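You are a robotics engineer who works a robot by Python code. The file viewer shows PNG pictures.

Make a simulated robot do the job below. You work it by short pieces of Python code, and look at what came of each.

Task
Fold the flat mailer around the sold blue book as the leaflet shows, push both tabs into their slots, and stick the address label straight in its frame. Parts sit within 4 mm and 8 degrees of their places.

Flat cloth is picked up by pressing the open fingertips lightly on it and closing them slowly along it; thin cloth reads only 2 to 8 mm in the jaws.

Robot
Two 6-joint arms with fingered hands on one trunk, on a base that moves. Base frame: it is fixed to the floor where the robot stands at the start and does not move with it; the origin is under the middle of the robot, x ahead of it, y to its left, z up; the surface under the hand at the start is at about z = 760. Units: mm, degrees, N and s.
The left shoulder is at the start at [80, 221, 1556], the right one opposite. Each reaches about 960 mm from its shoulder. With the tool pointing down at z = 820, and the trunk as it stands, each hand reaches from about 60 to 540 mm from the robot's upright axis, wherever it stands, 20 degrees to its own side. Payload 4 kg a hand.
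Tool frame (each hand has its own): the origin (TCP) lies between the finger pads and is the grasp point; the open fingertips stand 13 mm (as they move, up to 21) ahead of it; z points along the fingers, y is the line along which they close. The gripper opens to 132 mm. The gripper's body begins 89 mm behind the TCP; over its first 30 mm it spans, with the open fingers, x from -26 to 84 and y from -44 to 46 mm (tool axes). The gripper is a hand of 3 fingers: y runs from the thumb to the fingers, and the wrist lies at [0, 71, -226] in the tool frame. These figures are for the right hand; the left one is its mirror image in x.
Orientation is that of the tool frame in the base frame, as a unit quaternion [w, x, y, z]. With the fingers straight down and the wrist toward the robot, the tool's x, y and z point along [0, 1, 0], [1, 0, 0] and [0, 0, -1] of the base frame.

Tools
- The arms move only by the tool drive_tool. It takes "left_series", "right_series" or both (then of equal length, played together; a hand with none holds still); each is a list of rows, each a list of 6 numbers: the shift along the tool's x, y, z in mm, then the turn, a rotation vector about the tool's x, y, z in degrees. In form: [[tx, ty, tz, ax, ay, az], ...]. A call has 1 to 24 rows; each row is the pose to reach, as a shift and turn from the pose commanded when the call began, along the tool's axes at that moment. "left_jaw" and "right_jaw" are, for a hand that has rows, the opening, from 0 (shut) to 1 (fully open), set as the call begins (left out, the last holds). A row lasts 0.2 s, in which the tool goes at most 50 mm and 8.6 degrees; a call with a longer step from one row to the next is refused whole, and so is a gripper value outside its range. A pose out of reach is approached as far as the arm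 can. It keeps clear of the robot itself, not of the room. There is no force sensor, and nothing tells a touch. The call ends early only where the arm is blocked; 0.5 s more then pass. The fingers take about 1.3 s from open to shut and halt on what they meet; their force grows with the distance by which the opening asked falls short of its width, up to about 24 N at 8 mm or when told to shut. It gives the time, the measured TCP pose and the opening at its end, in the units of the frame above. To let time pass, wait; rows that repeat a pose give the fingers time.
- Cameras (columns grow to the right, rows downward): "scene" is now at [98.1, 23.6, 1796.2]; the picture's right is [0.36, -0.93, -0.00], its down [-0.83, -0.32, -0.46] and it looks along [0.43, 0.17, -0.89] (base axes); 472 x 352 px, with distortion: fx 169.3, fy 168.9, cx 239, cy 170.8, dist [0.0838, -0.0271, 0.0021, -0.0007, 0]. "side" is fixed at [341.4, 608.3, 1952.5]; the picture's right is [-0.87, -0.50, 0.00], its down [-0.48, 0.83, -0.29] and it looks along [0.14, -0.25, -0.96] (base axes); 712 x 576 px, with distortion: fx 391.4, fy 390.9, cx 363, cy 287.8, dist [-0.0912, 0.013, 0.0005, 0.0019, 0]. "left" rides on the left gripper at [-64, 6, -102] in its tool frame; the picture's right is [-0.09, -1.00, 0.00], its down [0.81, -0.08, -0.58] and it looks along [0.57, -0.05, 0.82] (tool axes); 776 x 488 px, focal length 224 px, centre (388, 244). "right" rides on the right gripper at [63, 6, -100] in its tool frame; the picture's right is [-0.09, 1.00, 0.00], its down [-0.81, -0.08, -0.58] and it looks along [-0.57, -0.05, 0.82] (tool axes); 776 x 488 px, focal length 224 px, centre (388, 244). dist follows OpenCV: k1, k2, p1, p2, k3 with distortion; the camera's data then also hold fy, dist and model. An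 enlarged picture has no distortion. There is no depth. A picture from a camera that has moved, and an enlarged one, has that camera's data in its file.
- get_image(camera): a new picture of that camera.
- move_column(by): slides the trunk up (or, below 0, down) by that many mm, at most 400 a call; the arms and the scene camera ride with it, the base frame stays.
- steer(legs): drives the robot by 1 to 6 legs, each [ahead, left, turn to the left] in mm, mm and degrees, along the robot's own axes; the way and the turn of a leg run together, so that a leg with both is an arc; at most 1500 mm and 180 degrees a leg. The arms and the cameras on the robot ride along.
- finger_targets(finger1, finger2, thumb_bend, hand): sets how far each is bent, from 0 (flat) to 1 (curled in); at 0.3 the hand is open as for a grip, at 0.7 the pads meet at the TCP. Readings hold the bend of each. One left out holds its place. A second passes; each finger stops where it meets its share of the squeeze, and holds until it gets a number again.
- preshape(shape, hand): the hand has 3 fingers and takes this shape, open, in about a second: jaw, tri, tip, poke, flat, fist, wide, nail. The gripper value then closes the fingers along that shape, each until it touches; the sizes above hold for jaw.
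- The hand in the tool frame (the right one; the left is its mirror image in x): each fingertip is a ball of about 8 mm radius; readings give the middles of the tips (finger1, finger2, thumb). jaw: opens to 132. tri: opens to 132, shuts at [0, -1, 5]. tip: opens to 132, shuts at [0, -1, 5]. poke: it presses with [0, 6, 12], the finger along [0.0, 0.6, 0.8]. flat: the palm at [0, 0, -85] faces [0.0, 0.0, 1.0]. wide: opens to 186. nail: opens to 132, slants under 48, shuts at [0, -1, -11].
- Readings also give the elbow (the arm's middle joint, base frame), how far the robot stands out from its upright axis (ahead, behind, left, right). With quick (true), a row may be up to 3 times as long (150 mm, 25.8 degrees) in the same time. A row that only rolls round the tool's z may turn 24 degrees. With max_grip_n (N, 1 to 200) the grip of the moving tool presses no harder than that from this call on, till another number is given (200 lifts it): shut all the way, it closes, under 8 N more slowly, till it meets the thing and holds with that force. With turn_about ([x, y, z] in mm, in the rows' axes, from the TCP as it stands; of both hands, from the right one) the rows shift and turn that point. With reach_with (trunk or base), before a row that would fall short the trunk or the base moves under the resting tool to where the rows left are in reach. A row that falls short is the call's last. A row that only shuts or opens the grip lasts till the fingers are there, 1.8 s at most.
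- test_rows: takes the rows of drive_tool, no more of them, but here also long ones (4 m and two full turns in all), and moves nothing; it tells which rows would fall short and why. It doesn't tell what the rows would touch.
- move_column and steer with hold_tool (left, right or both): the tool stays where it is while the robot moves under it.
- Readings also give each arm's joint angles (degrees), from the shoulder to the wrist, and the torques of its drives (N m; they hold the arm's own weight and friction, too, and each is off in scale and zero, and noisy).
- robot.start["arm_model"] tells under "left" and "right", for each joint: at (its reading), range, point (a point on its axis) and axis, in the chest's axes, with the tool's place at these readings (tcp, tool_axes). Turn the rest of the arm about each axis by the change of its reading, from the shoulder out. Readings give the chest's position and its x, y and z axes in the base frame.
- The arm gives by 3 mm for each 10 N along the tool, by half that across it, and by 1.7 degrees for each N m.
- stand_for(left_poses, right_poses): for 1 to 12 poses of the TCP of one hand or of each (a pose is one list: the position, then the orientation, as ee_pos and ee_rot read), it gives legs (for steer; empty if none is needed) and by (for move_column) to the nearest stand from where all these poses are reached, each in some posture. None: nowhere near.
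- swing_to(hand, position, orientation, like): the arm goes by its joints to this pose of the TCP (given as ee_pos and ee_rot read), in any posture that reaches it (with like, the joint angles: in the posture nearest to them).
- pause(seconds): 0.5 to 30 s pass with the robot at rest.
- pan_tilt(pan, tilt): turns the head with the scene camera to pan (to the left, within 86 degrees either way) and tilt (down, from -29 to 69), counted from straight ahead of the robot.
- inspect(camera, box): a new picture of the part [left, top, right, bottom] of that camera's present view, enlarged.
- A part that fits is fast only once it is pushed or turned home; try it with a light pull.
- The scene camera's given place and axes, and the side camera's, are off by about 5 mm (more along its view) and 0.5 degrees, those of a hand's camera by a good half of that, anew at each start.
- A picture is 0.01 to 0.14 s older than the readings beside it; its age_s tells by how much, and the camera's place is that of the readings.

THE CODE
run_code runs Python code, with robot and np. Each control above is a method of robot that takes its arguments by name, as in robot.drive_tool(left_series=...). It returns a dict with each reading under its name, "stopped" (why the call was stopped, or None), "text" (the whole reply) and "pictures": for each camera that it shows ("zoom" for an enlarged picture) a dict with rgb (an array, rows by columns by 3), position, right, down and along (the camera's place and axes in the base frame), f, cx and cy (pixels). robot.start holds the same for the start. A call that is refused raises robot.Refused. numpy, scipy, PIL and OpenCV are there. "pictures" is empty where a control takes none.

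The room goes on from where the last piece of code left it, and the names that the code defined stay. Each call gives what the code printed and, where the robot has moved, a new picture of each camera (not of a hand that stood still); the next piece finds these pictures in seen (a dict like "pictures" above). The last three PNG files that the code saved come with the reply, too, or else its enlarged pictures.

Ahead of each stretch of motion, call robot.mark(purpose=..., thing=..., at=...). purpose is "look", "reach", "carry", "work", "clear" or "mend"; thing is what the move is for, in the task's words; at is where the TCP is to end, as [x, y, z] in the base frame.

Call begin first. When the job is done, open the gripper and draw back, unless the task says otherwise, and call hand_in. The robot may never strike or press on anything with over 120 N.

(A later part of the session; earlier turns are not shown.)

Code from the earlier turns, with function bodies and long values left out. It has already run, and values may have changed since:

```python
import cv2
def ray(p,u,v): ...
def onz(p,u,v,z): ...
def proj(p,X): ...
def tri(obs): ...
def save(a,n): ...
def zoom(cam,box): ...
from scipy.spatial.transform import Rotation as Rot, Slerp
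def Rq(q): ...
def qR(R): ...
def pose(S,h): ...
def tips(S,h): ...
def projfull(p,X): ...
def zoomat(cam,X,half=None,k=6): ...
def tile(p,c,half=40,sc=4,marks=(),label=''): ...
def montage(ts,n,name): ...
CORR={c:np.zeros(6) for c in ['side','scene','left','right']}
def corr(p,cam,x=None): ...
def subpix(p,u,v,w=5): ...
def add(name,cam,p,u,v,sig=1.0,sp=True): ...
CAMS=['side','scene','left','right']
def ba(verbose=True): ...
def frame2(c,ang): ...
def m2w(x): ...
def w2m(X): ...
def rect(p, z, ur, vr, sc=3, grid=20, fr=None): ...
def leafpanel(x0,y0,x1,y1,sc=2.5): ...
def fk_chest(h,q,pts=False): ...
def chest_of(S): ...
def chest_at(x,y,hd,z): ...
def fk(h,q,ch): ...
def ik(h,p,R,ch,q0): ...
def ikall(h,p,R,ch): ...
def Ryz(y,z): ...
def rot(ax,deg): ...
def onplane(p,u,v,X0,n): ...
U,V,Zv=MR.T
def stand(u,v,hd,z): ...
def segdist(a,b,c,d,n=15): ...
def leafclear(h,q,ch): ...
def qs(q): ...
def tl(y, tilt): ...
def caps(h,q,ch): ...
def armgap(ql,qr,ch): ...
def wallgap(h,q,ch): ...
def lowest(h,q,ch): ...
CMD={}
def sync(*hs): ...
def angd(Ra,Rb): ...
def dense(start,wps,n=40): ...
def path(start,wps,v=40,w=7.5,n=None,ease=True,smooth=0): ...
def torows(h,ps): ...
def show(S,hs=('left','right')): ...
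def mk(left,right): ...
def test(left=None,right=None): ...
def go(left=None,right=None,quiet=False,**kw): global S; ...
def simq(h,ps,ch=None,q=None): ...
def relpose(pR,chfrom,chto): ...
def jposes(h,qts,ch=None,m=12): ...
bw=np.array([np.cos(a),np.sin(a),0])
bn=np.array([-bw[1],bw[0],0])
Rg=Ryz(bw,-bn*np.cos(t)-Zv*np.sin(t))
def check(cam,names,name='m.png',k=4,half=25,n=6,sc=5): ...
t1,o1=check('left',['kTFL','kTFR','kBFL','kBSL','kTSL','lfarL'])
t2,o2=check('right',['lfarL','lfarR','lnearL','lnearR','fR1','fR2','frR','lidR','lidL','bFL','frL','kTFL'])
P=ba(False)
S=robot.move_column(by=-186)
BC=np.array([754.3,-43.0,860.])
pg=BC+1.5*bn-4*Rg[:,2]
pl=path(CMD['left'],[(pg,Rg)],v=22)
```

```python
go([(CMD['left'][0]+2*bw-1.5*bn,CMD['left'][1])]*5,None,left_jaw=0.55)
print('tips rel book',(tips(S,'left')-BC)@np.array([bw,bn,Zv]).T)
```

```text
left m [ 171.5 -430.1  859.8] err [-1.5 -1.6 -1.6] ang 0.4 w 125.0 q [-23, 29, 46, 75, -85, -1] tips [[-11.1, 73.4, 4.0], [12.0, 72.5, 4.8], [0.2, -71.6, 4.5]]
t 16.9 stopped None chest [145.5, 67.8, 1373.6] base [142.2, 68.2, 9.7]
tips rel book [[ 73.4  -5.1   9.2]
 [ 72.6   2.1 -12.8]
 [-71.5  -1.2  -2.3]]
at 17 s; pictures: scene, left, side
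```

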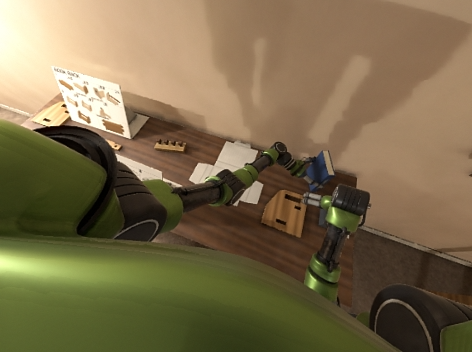

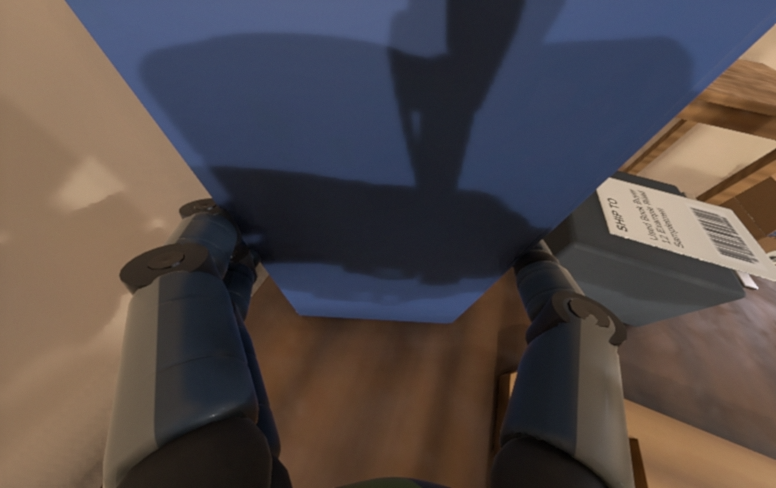

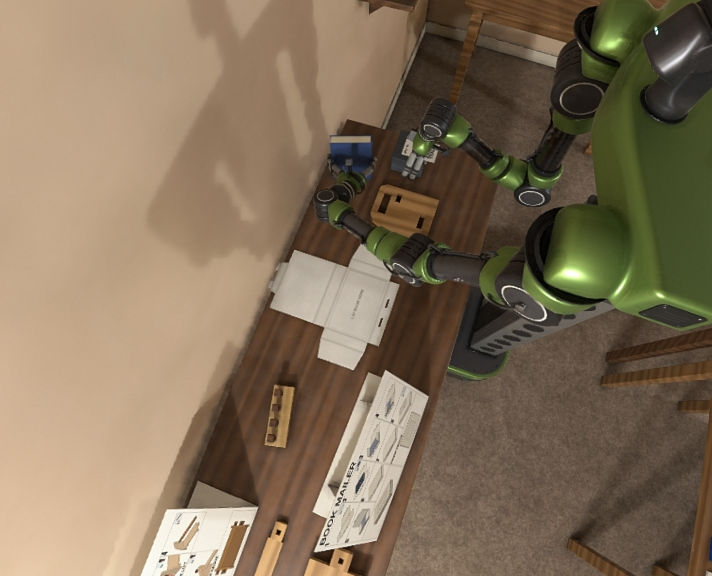

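```python
p,R=pose(S,'left');bk_p=R.T@(BC-p);bk_R=R.T@np.array([bw,-Zv*-1,bn]).T if False else R.T@np.stack([bw,-Zv,bn],1)
print(np.linalg.det(bk_R),bk_p)
robot.mark(purpose="carry",thing="blue book",at=m2w([0,0,782]).tolist())
S=robot.move_column(by=180);sync();show(S)
```

```text
0.9999999999999998 [-1.1 -0.   2.5]
left m [ 174.  -429.1 1040.6] err [0. 0. 0.] ang 0.0 w 125.2 q [-23, 29, 47, 75, -86, 0] tips [[-11.1, 73.4, 4.0], [12.0, 72.5, 4.8], [0.2, -71.6, 4.5]]
right m [ -18.  -404.1 1096.6] err [0. 0. 0.] ang 0.0 w 43.1 q [-1, -13, 136, -17, -110, -94] tips [[11.8, 28.7, -10.7], [-12.5, 29.5, -11.3], [0.9, -31.0, -11.8]]
t 19.8 stopped None chest [146.5, 67.2, 1548.5] base [142.2, 68.2, 9.7]
at 20 s; pictures: scene, right, left, side
```

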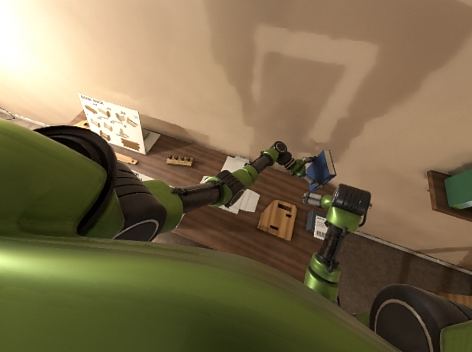

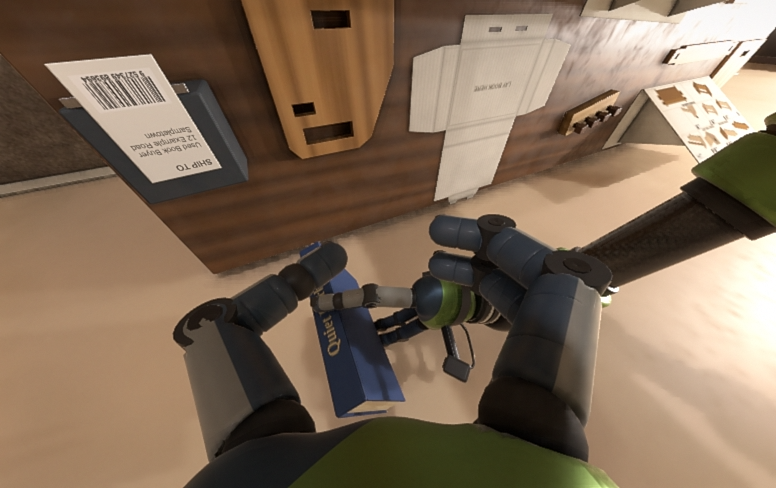

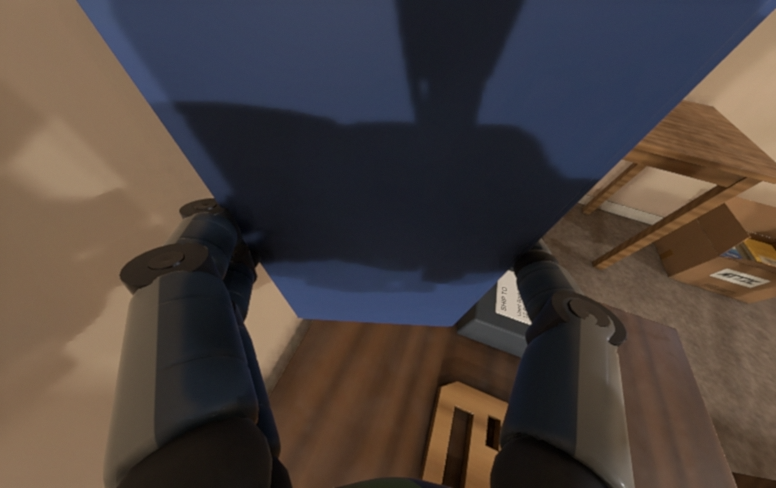

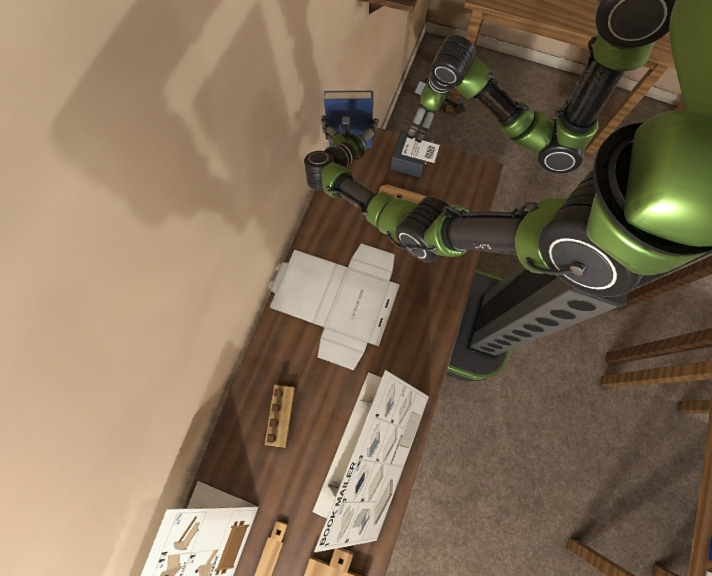

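```python
MC,MR=frame2(m2w([0.7,-0.15,0]),10.0);U,V,Zv=MR.T
print([w2m(P[k]) for k in ['bFR','bNR','bNL','bFL','lidR','lidL','fR1','fR2','fL2']])
def bookpose_to_tcp(pb,Rb):
    R=Rb@bk_R.T;return pb-R@bk_p,R
BKC=np.array([[sx*64.5,sy*100,sz*14] for sx in(-1,1) for sy in(-1,1) for sz in(-1,1)])
def bookcorners(p,R): return p+R@bk_p+BKC@(R@bk_R).T
T1=bookpose_to_tcp(m2w([0,0,777.2+16]),MR)
p0,R0=CMD['left']
Rm=R0@Rot.from_rotvec(Rot.from_matrix(R0.T@T1[1]).as_rotvec()*0.5).as_matrix()
pl=path(CMD['left'],[(m2w([125,-190,900]),Rm),T1],v=42,w=7,smooth=10)
ch=chest_of(S);qr=np.array(S['right_joint angles'])
for (q,e),(p,R) in zip(simq('left',pl),pl):
    c=w2m(bookcorners(p,R));print(qs(q),round(e),'wall',round(wallgap('left',q,ch)),round(293-c[:,0].max()),'low',round(c[:,2].min()),'gapR',round(np.linalg.norm(bookcorners(p,R)-pose(S,'right')[0],axis=1).min()),w2m(p))
test(pl,None)
```

```text
[array([  70.4, -104.8,  763.4]), array([ -71. , -104.5,  764.1]), array([-69.7, 104.6, 763.2]), array([ 70.4, 104.8, 763.3]), array([ 257.9, -104.3,  763.6]), array([257.8, 103.3, 763.9]), array([  58.3, -197.7,  763.7]), array([ -57.2, -197.8,  763.2]), array([-57.2, 196.8, 763.3])]
[-21, 29, 47, 72, -87, 1] 0 wall 21 55 low 930 gapR 132 [ 170.6 -411.8 1030.7]
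[-19, 27, 52, 66, -91, 5] 0 wall 27 60 low 908 gapR 120 [ 163.7 -378.2 1010.9]
[-17, 25, 55, 60, -95, 8] 0 wall 34 66 low 888 gapR 117 [ 156.7 -344.7  991.1]
[-15, 24, 57, 54, -99, 10] 0 wall 40 72 low 869 gapR 122 [ 149.7 -311.1  971.4]
[-13, 23, 58, 48, -102, 11] 0 wall 47 78 low 852 gapR 137 [ 142.3 -277.6  951.7]
[-12, 22, 58, 42, -104, 12] 0 wall 55 86 low 837 gapR 157 [ 133.9 -244.3  932.2]
[-11, 21, 59, 36, -106, 12] 0 wall 65 96 low 823 gapR 182 [ 123.9 -211.9  913.4]
[-10, 20, 59, 30, -108, 13] 0 wall 77 108 low 812 gapR 208 [ 111.5 -181.   895.8]
[-10, 19, 60, 23, -110, 13] 0 wall 91 123 low 803 gapR 236 [  96.7 -151.6  879.3]
[-10, 17, 60, 17, -111, 14] 0 wall 107 141 low 797 gapR 265 [  80.2 -123.3  863.6]
[-10, 16, 60, 12, -111, 15] 0 wall 125 159 low 791 gapR 296 [ 62.8 -95.6 848.4]
[-11, 14, 59, 6, -111, 15] 0 wall 142 179 low 787 gapR 330 [ 44.9 -68.2 833.4]
[-11, 13, 57, 0, -110, 16] 0 wall 158 198 low 783 gapR 366 [ 27.  -40.8 818.4]
[-11, 13, 53, -5, -108, 18] 0 wall 172 218 low 781 gapR 403 [  9.  -13.5 803.4]
[-11, 13, 51, -8, -107, 19] 0 wall 180 229 low 779 gapR 422 [  0.1   0.2 795.9]
every row is in reach
left fingertips at the last pose, as now bent (base frame): [[581.0, 354.0, 788.0], [576.0, 376.0, 795.0], [436.0, 340.0, 792.0]]
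at 20 s; pictures: scene, side
```

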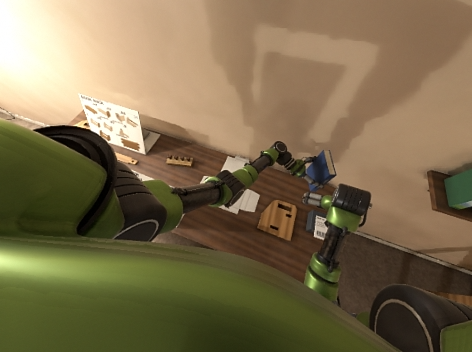

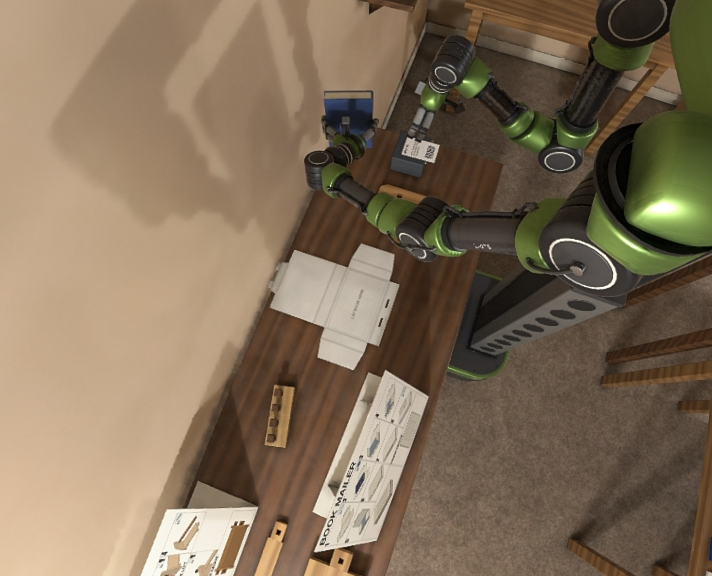

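```python
go(pl,None)
p,R=pose(S,'left');C=bookcorners(p,R);print(w2m(C))
z=zoomat('side',m2w([0,0,780]),k=5);zc=corr(z,'side');im=z['rgb'].copy()
for c in proj(zc,C): cv2.drawMarker(im,tuple(int(round(a-.5)) for a in c),(255,0,0),cv2.MARKER_CROSS,7,1)
save(im,'m.png')
```

```text
left m [ -5.1  -2.3 793.6] err [-5.2 -2.5 -2.3] ang 0.4 w 125.2 q [-12, 11, 54, -7, -108, 20] tips [[-11.1, 73.4, 4.0], [12.0, 72.5, 4.8], [0.2, -71.6, 4.5]]
t 23.9 stopped None chest [146.1, 68.6, 1547.7] base [142.2, 68.2, 9.7]
[[ -68.9 -103.   776.8]
 [ -68.9 -103.   804.8]
 [ -70.4   97.   776.7]
 [ -70.4   97.   804.7]
 [  60.1 -102.   777. ]
 [  60.1 -102.   805. ]
 [  58.6   98.   777. ]
 [  58.6   98.   805. ]]
at 24 s; pictures: scene, left, side, m.png
```

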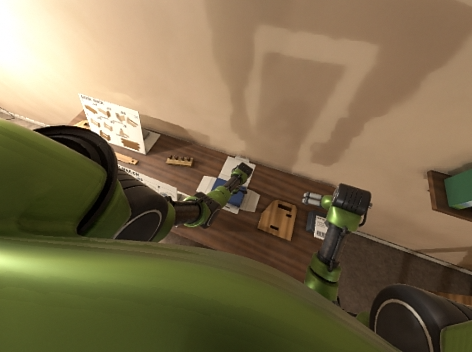

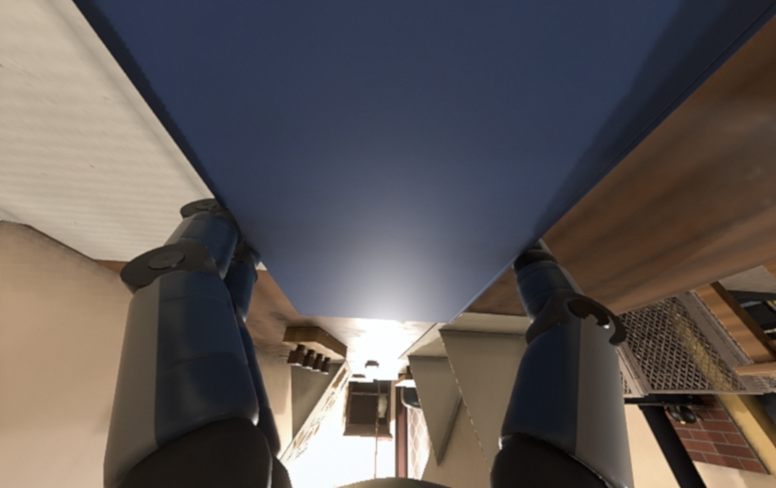

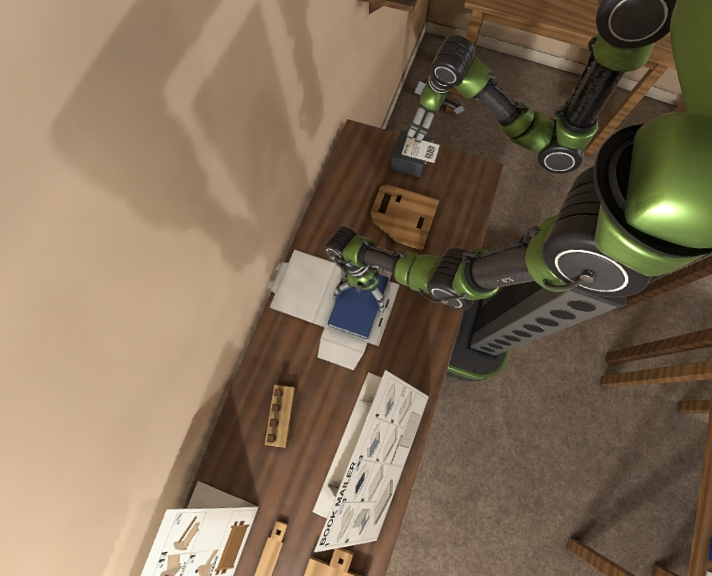

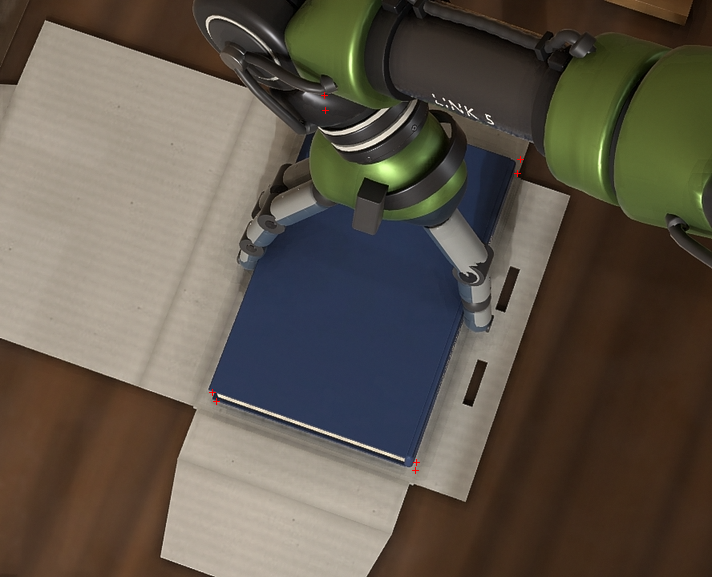

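```python
def drawlines(im,ur,vr,sc,us=(),vs=(),col=(255,0,0)):
    for u in us:
        y=int(round((ur[1]-u)*sc))
        for x in range(0,im.shape[1],12): cv2.line(im,(x,y),(x+3,y),col,1)
    for v in vs:
        x=int(round((vr[1]-v)*sc))
        for y in range(0,im.shape[0],12): cv2.line(im,(x,y),(x,y+3),col,1)
    return im
ur,vr=(-90,90),(-125,125)
z=zoomat('side',m2w([0,0,800]),k=6);a=drawlines(rect(corr(z,'side'),805,ur,vr,5,10),ur,vr,5,(-69.6,59.3),(-102.5,97.5))
z2=zoomat('right',m2w([0,0,800]),k=4);b=drawlines(rect(corr(z2,'right'),805,ur,vr,5,10),ur,vr,5,(-69.6,59.3),(-102.5,97.5))
save(a,'a.png');save(b,'b.png')
```

```text
at 24 s; pictures: a.png, b.png
```

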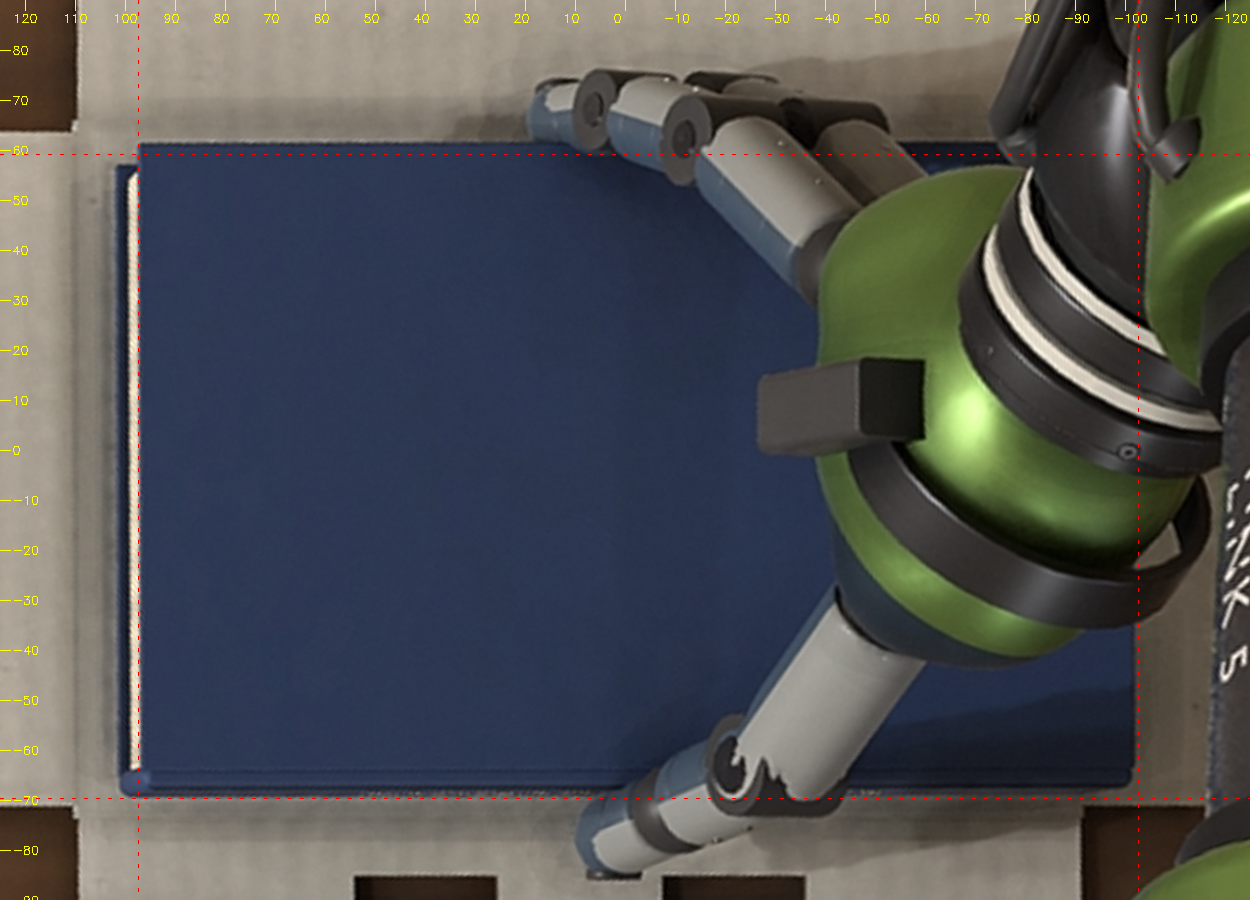

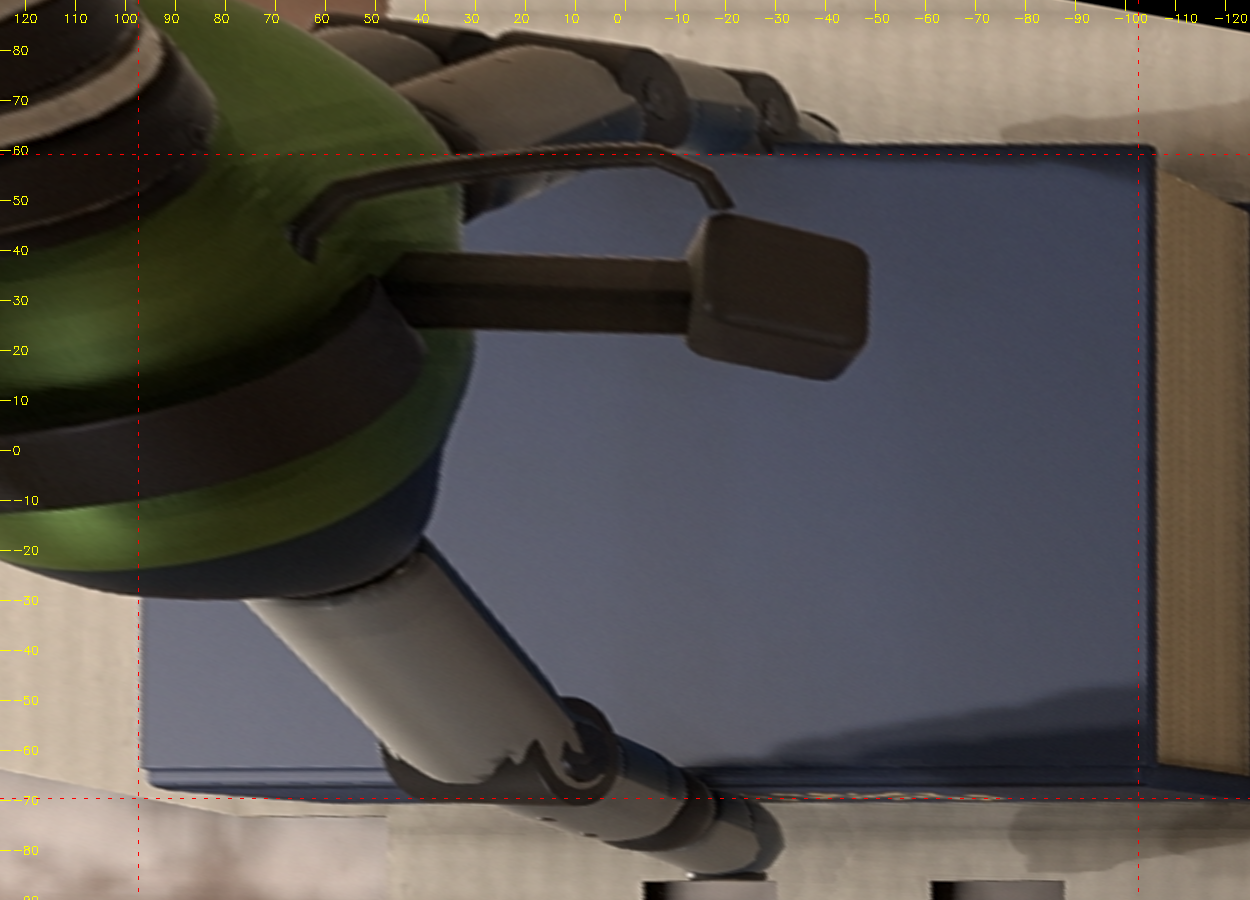

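```python
p,R=CMD['left'];R2=rot(U,-1)@R
pl=[(p+MR@[2.5,2.3,-5],R2),(p+MR@[3.1,2.8,-10],R2),(p+MR@[3.1,2.8,-12.5],R2)]
go(pl,None)
z=zoomat('side',m2w([0,0,790]),k=6);a=drawlines(rect(corr(z,'side'),791.3,ur,vr,4,10),ur,vr,4,(-64.5,64.5),(-100,100))
z2=zoomat('right',m2w([0,0,790]),k=4);b=drawlines(rect(corr(z2,'right'),791.3,ur,vr,4,10),ur,vr,4,(-64.5,64.5),(-100,100))
save(np.vstack([a,b]),'a.png')
```

```text
left m [ -0.4   0.9 783.5] err [-3.5 -2.1  0.1] ang 0.3 w 124.4 q [-11, 13, 49, -7, -105, 19] tips [[-12.3, 71.6, 4.2], [12.0, 72.5, 4.8], [0.2, -71.6, 4.5]]
t 24.9 stopped None chest [146.1, 68.6, 1547.7] base [142.3, 68.2, 9.7]
at 25 s; pictures: scene, left, side, a.png
```

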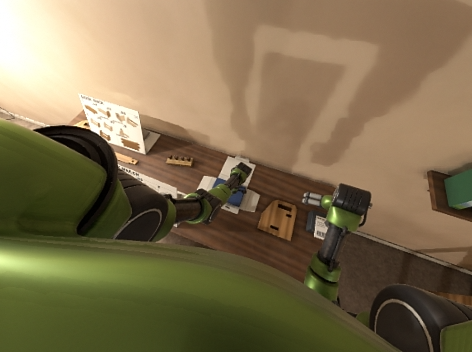

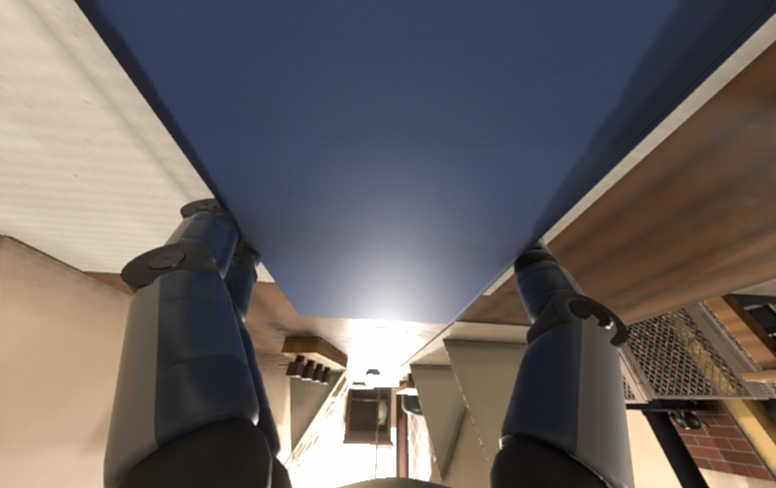

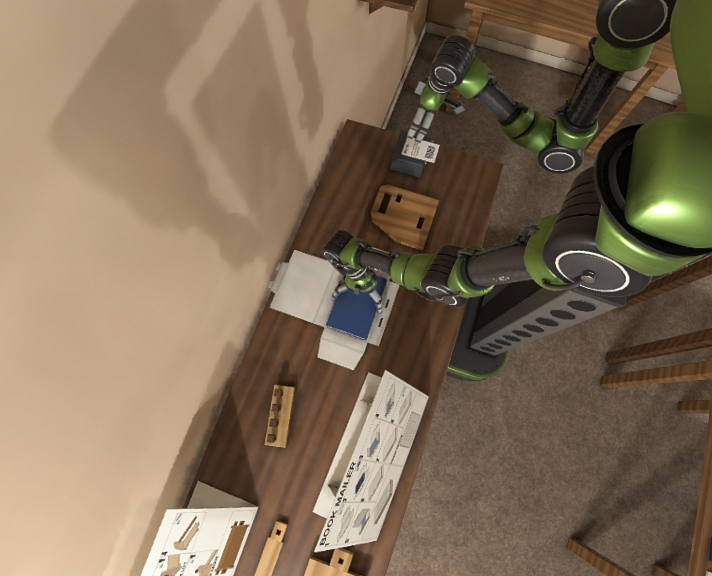

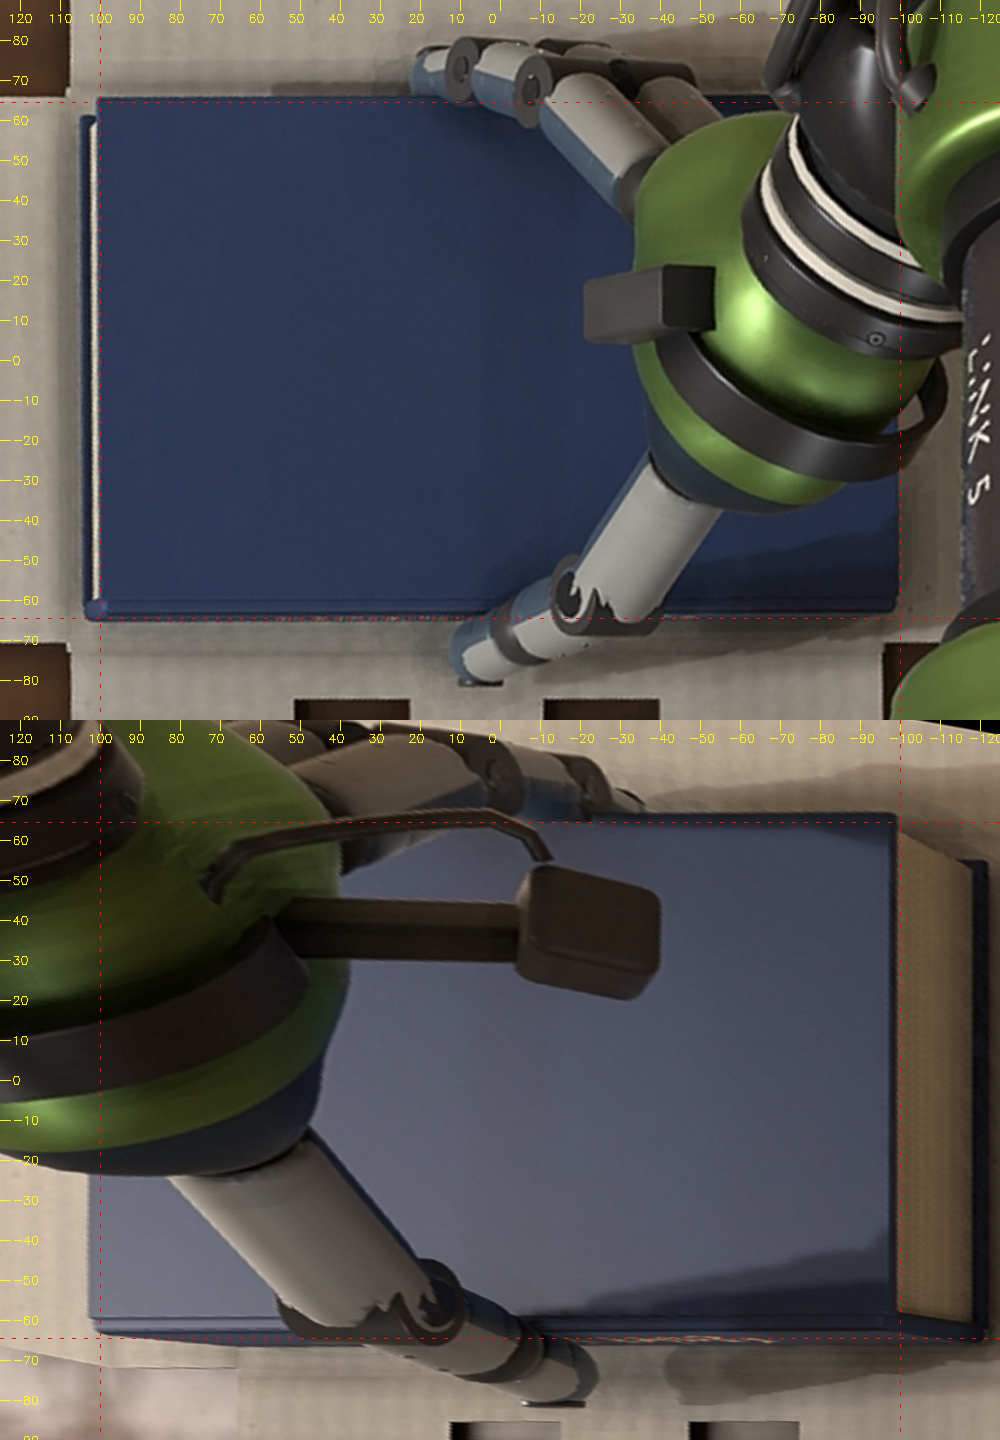

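```python
def toolview(h,z,xplane,yr=(-70,70),zr=(-70,20),sc=8,cam=None):
    p,R=pose(S,h);zc=corr(z,cam or h)
    ys=np.arange(yr[0],yr[1],1/sc);zs=np.arange(zr[0],zr[1],1/sc);Y,Zz=np.meshgrid(ys,zs)
    X=p+np.stack([np.full_like(Y,xplane),Y,Zz],-1)@R.T
    uv=proj(zc,X).astype(np.float32)-0.5
    im=cv2.remap(z['rgb'],uv[...,0],uv[...,1],cv2.INTER_CUBIC).copy()
    for y in range(int(yr[0]),int(yr[1]),10):
        x=int((y-yr[0])*sc);cv2.line(im,(x,0),(x,8),(255,255,0),1);cv2.putText(im,str(y),(x-10,20),0,0.4,(255,255,0),1)
    for zz in range(int(zr[0]),int(zr[1]),10):
        x=int((zz-zr[0])*sc);cv2.line(im,(0,x),(8,x),(255,255,0),1);cv2.putText(im,str(zz),(10,x+4),0,0.4,(255,255,0),1)
    for tp in S[h+'_fingertips']:
        cv2.circle(im,(int((tp[1]-yr[0])*sc),int((tp[2]-zr[0])*sc)),8*sc,(255,0,0),1)
    return im
z=zoom('right',[150,170,640,420])
g=lambda im,gm=0.6:(255*(im/255.)**gm).astype(np.uint8)
save(g(toolview('right',z,20.5,(-80,80),(-70,10))),'a.png');save(g(toolview('right',z,0,(-80,80),(-70,10))),'b.png')
z=zoom('right',[415,200,505,290]);z2=zoom('right',[280,225,370,300]);save(g(np.hstack([z2['rgb'],z['rgb']])),'c.png')
```

```text
at 25 s; pictures: a.png, b.png, c.png
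```

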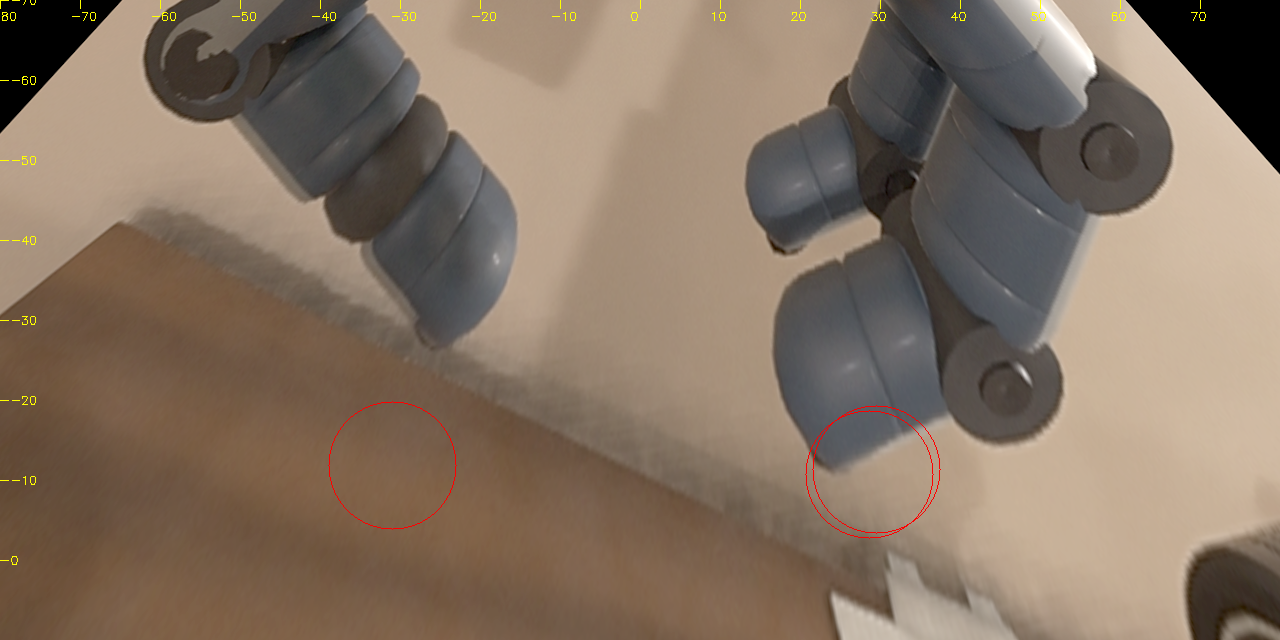

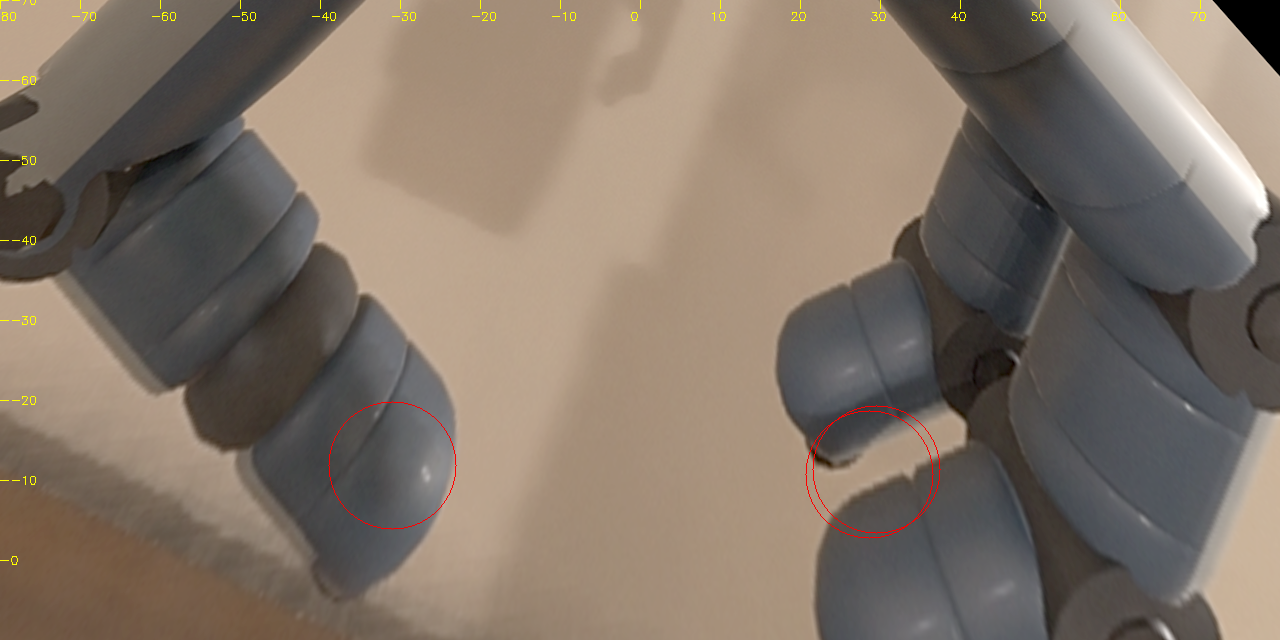

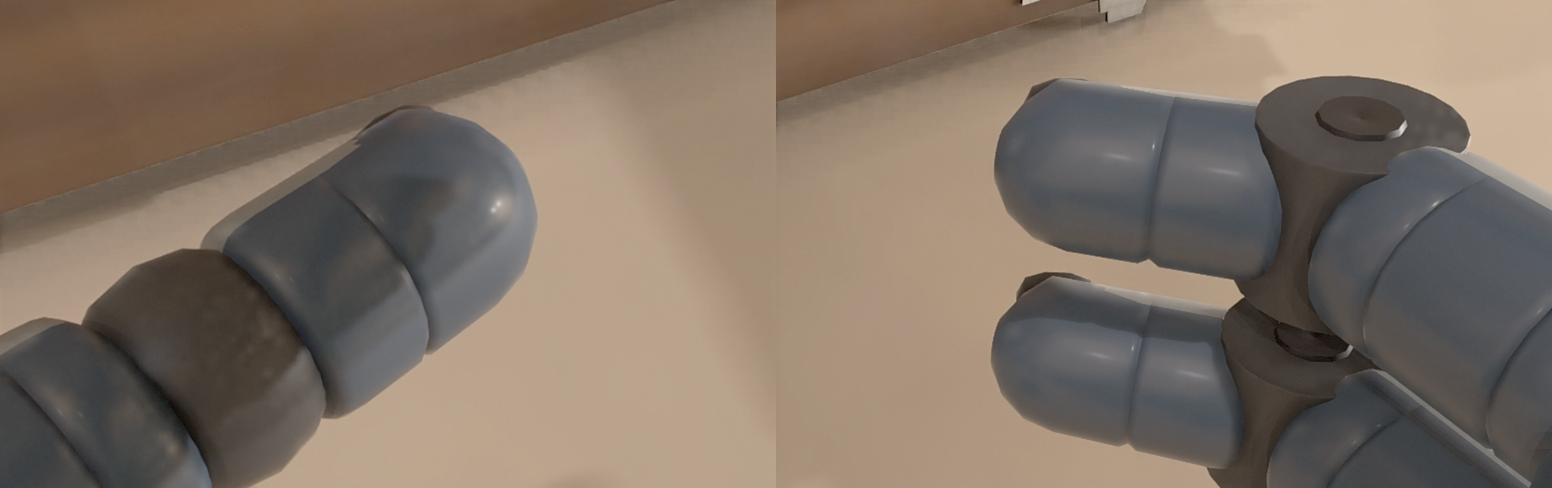

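```python
ts=[]
for cam in ['right','side']:
  for i in [2,0,1]:
    X=tips(S,'left')[i];z=zoomat(cam,X,k=8);zc=corr(z,cam);c=proj(zc,X)-.5;rr=8*z['f']/((X-zc['position'])@zc['along'])
    z['rgb']=g(z['rgb'])
    ts.append(tile(z,c,60,4,[(*c,rr)],f'{cam} {i} r={rr:.0f}'))
montage(ts,3,'m.png')
```

```text
at 25 s; pictures: m.png
```

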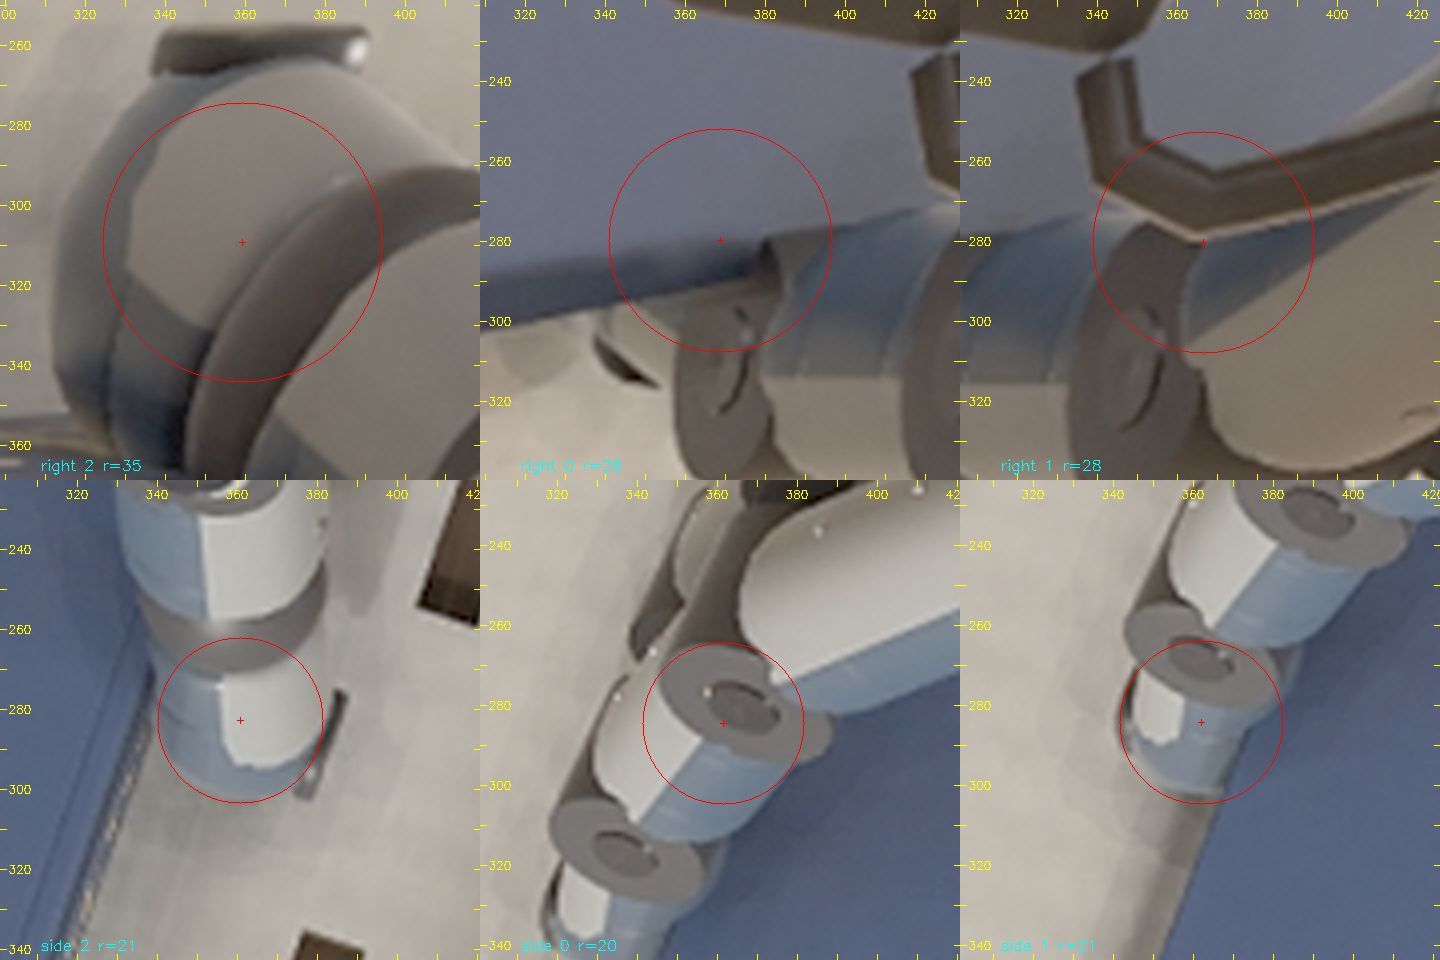

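```python
p,R=CMD['left']
robot.mark(purpose="clear",thing="blue book",at=(p+[0,0,50]).tolist())
pl=[(p,R),(p,R),(p+[0,0,4],R),(p+[0,0,18],R),(p+MR@[0,8,38],R),(p+MR@[0,20,50],R)]
test(pl,None)
go(pl,None,left_jaw=150/186)
robot.mark(purpose="reach",thing="side flaps of the mailer",at=m2w([15,180,800]).tolist())
S=robot.preshape(shape='nail',hand='left')
ur,vr=(-160,120),(-330,230)
z=zoomat('side',m2w([0,-50,770]),k=3);a=drawlines(rect(corr(z,'side'),763.3,ur,vr,2.5,20),ur,vr,2.5,(-105,),(-197.7,197.7))
z2=zoomat('right',m2w([0,-260,770]),k=2.5);b=drawlines(rect(corr(z2,'right'),785,ur,vr,2.5,20),ur,vr,2.5,(),())
save(np.vstack([a,b]),'a.png')
```

```text
every row is in reach
left fingertips at the last pose, as now bent (base frame): [[579.0, 376.0, 825.0], [575.0, 399.0, 832.0], [435.0, 363.0, 830.0]]
left m [  2.1  21.  831.9] err [-1.1 -2.  -1.5] ang 0.4 w 151.1 q [-8, 8, 65, -10, -116, 14] tips [[-12.0, 83.3, -0.3], [11.2, 82.9, 0.0], [0.0, -84.9, -2.0]]
t 27.7 stopped None chest [145.7, 68.2, 1547.7] base [142.2, 68.2, 9.7]
at 29 s; pictures: scene, left, side, a.png
```

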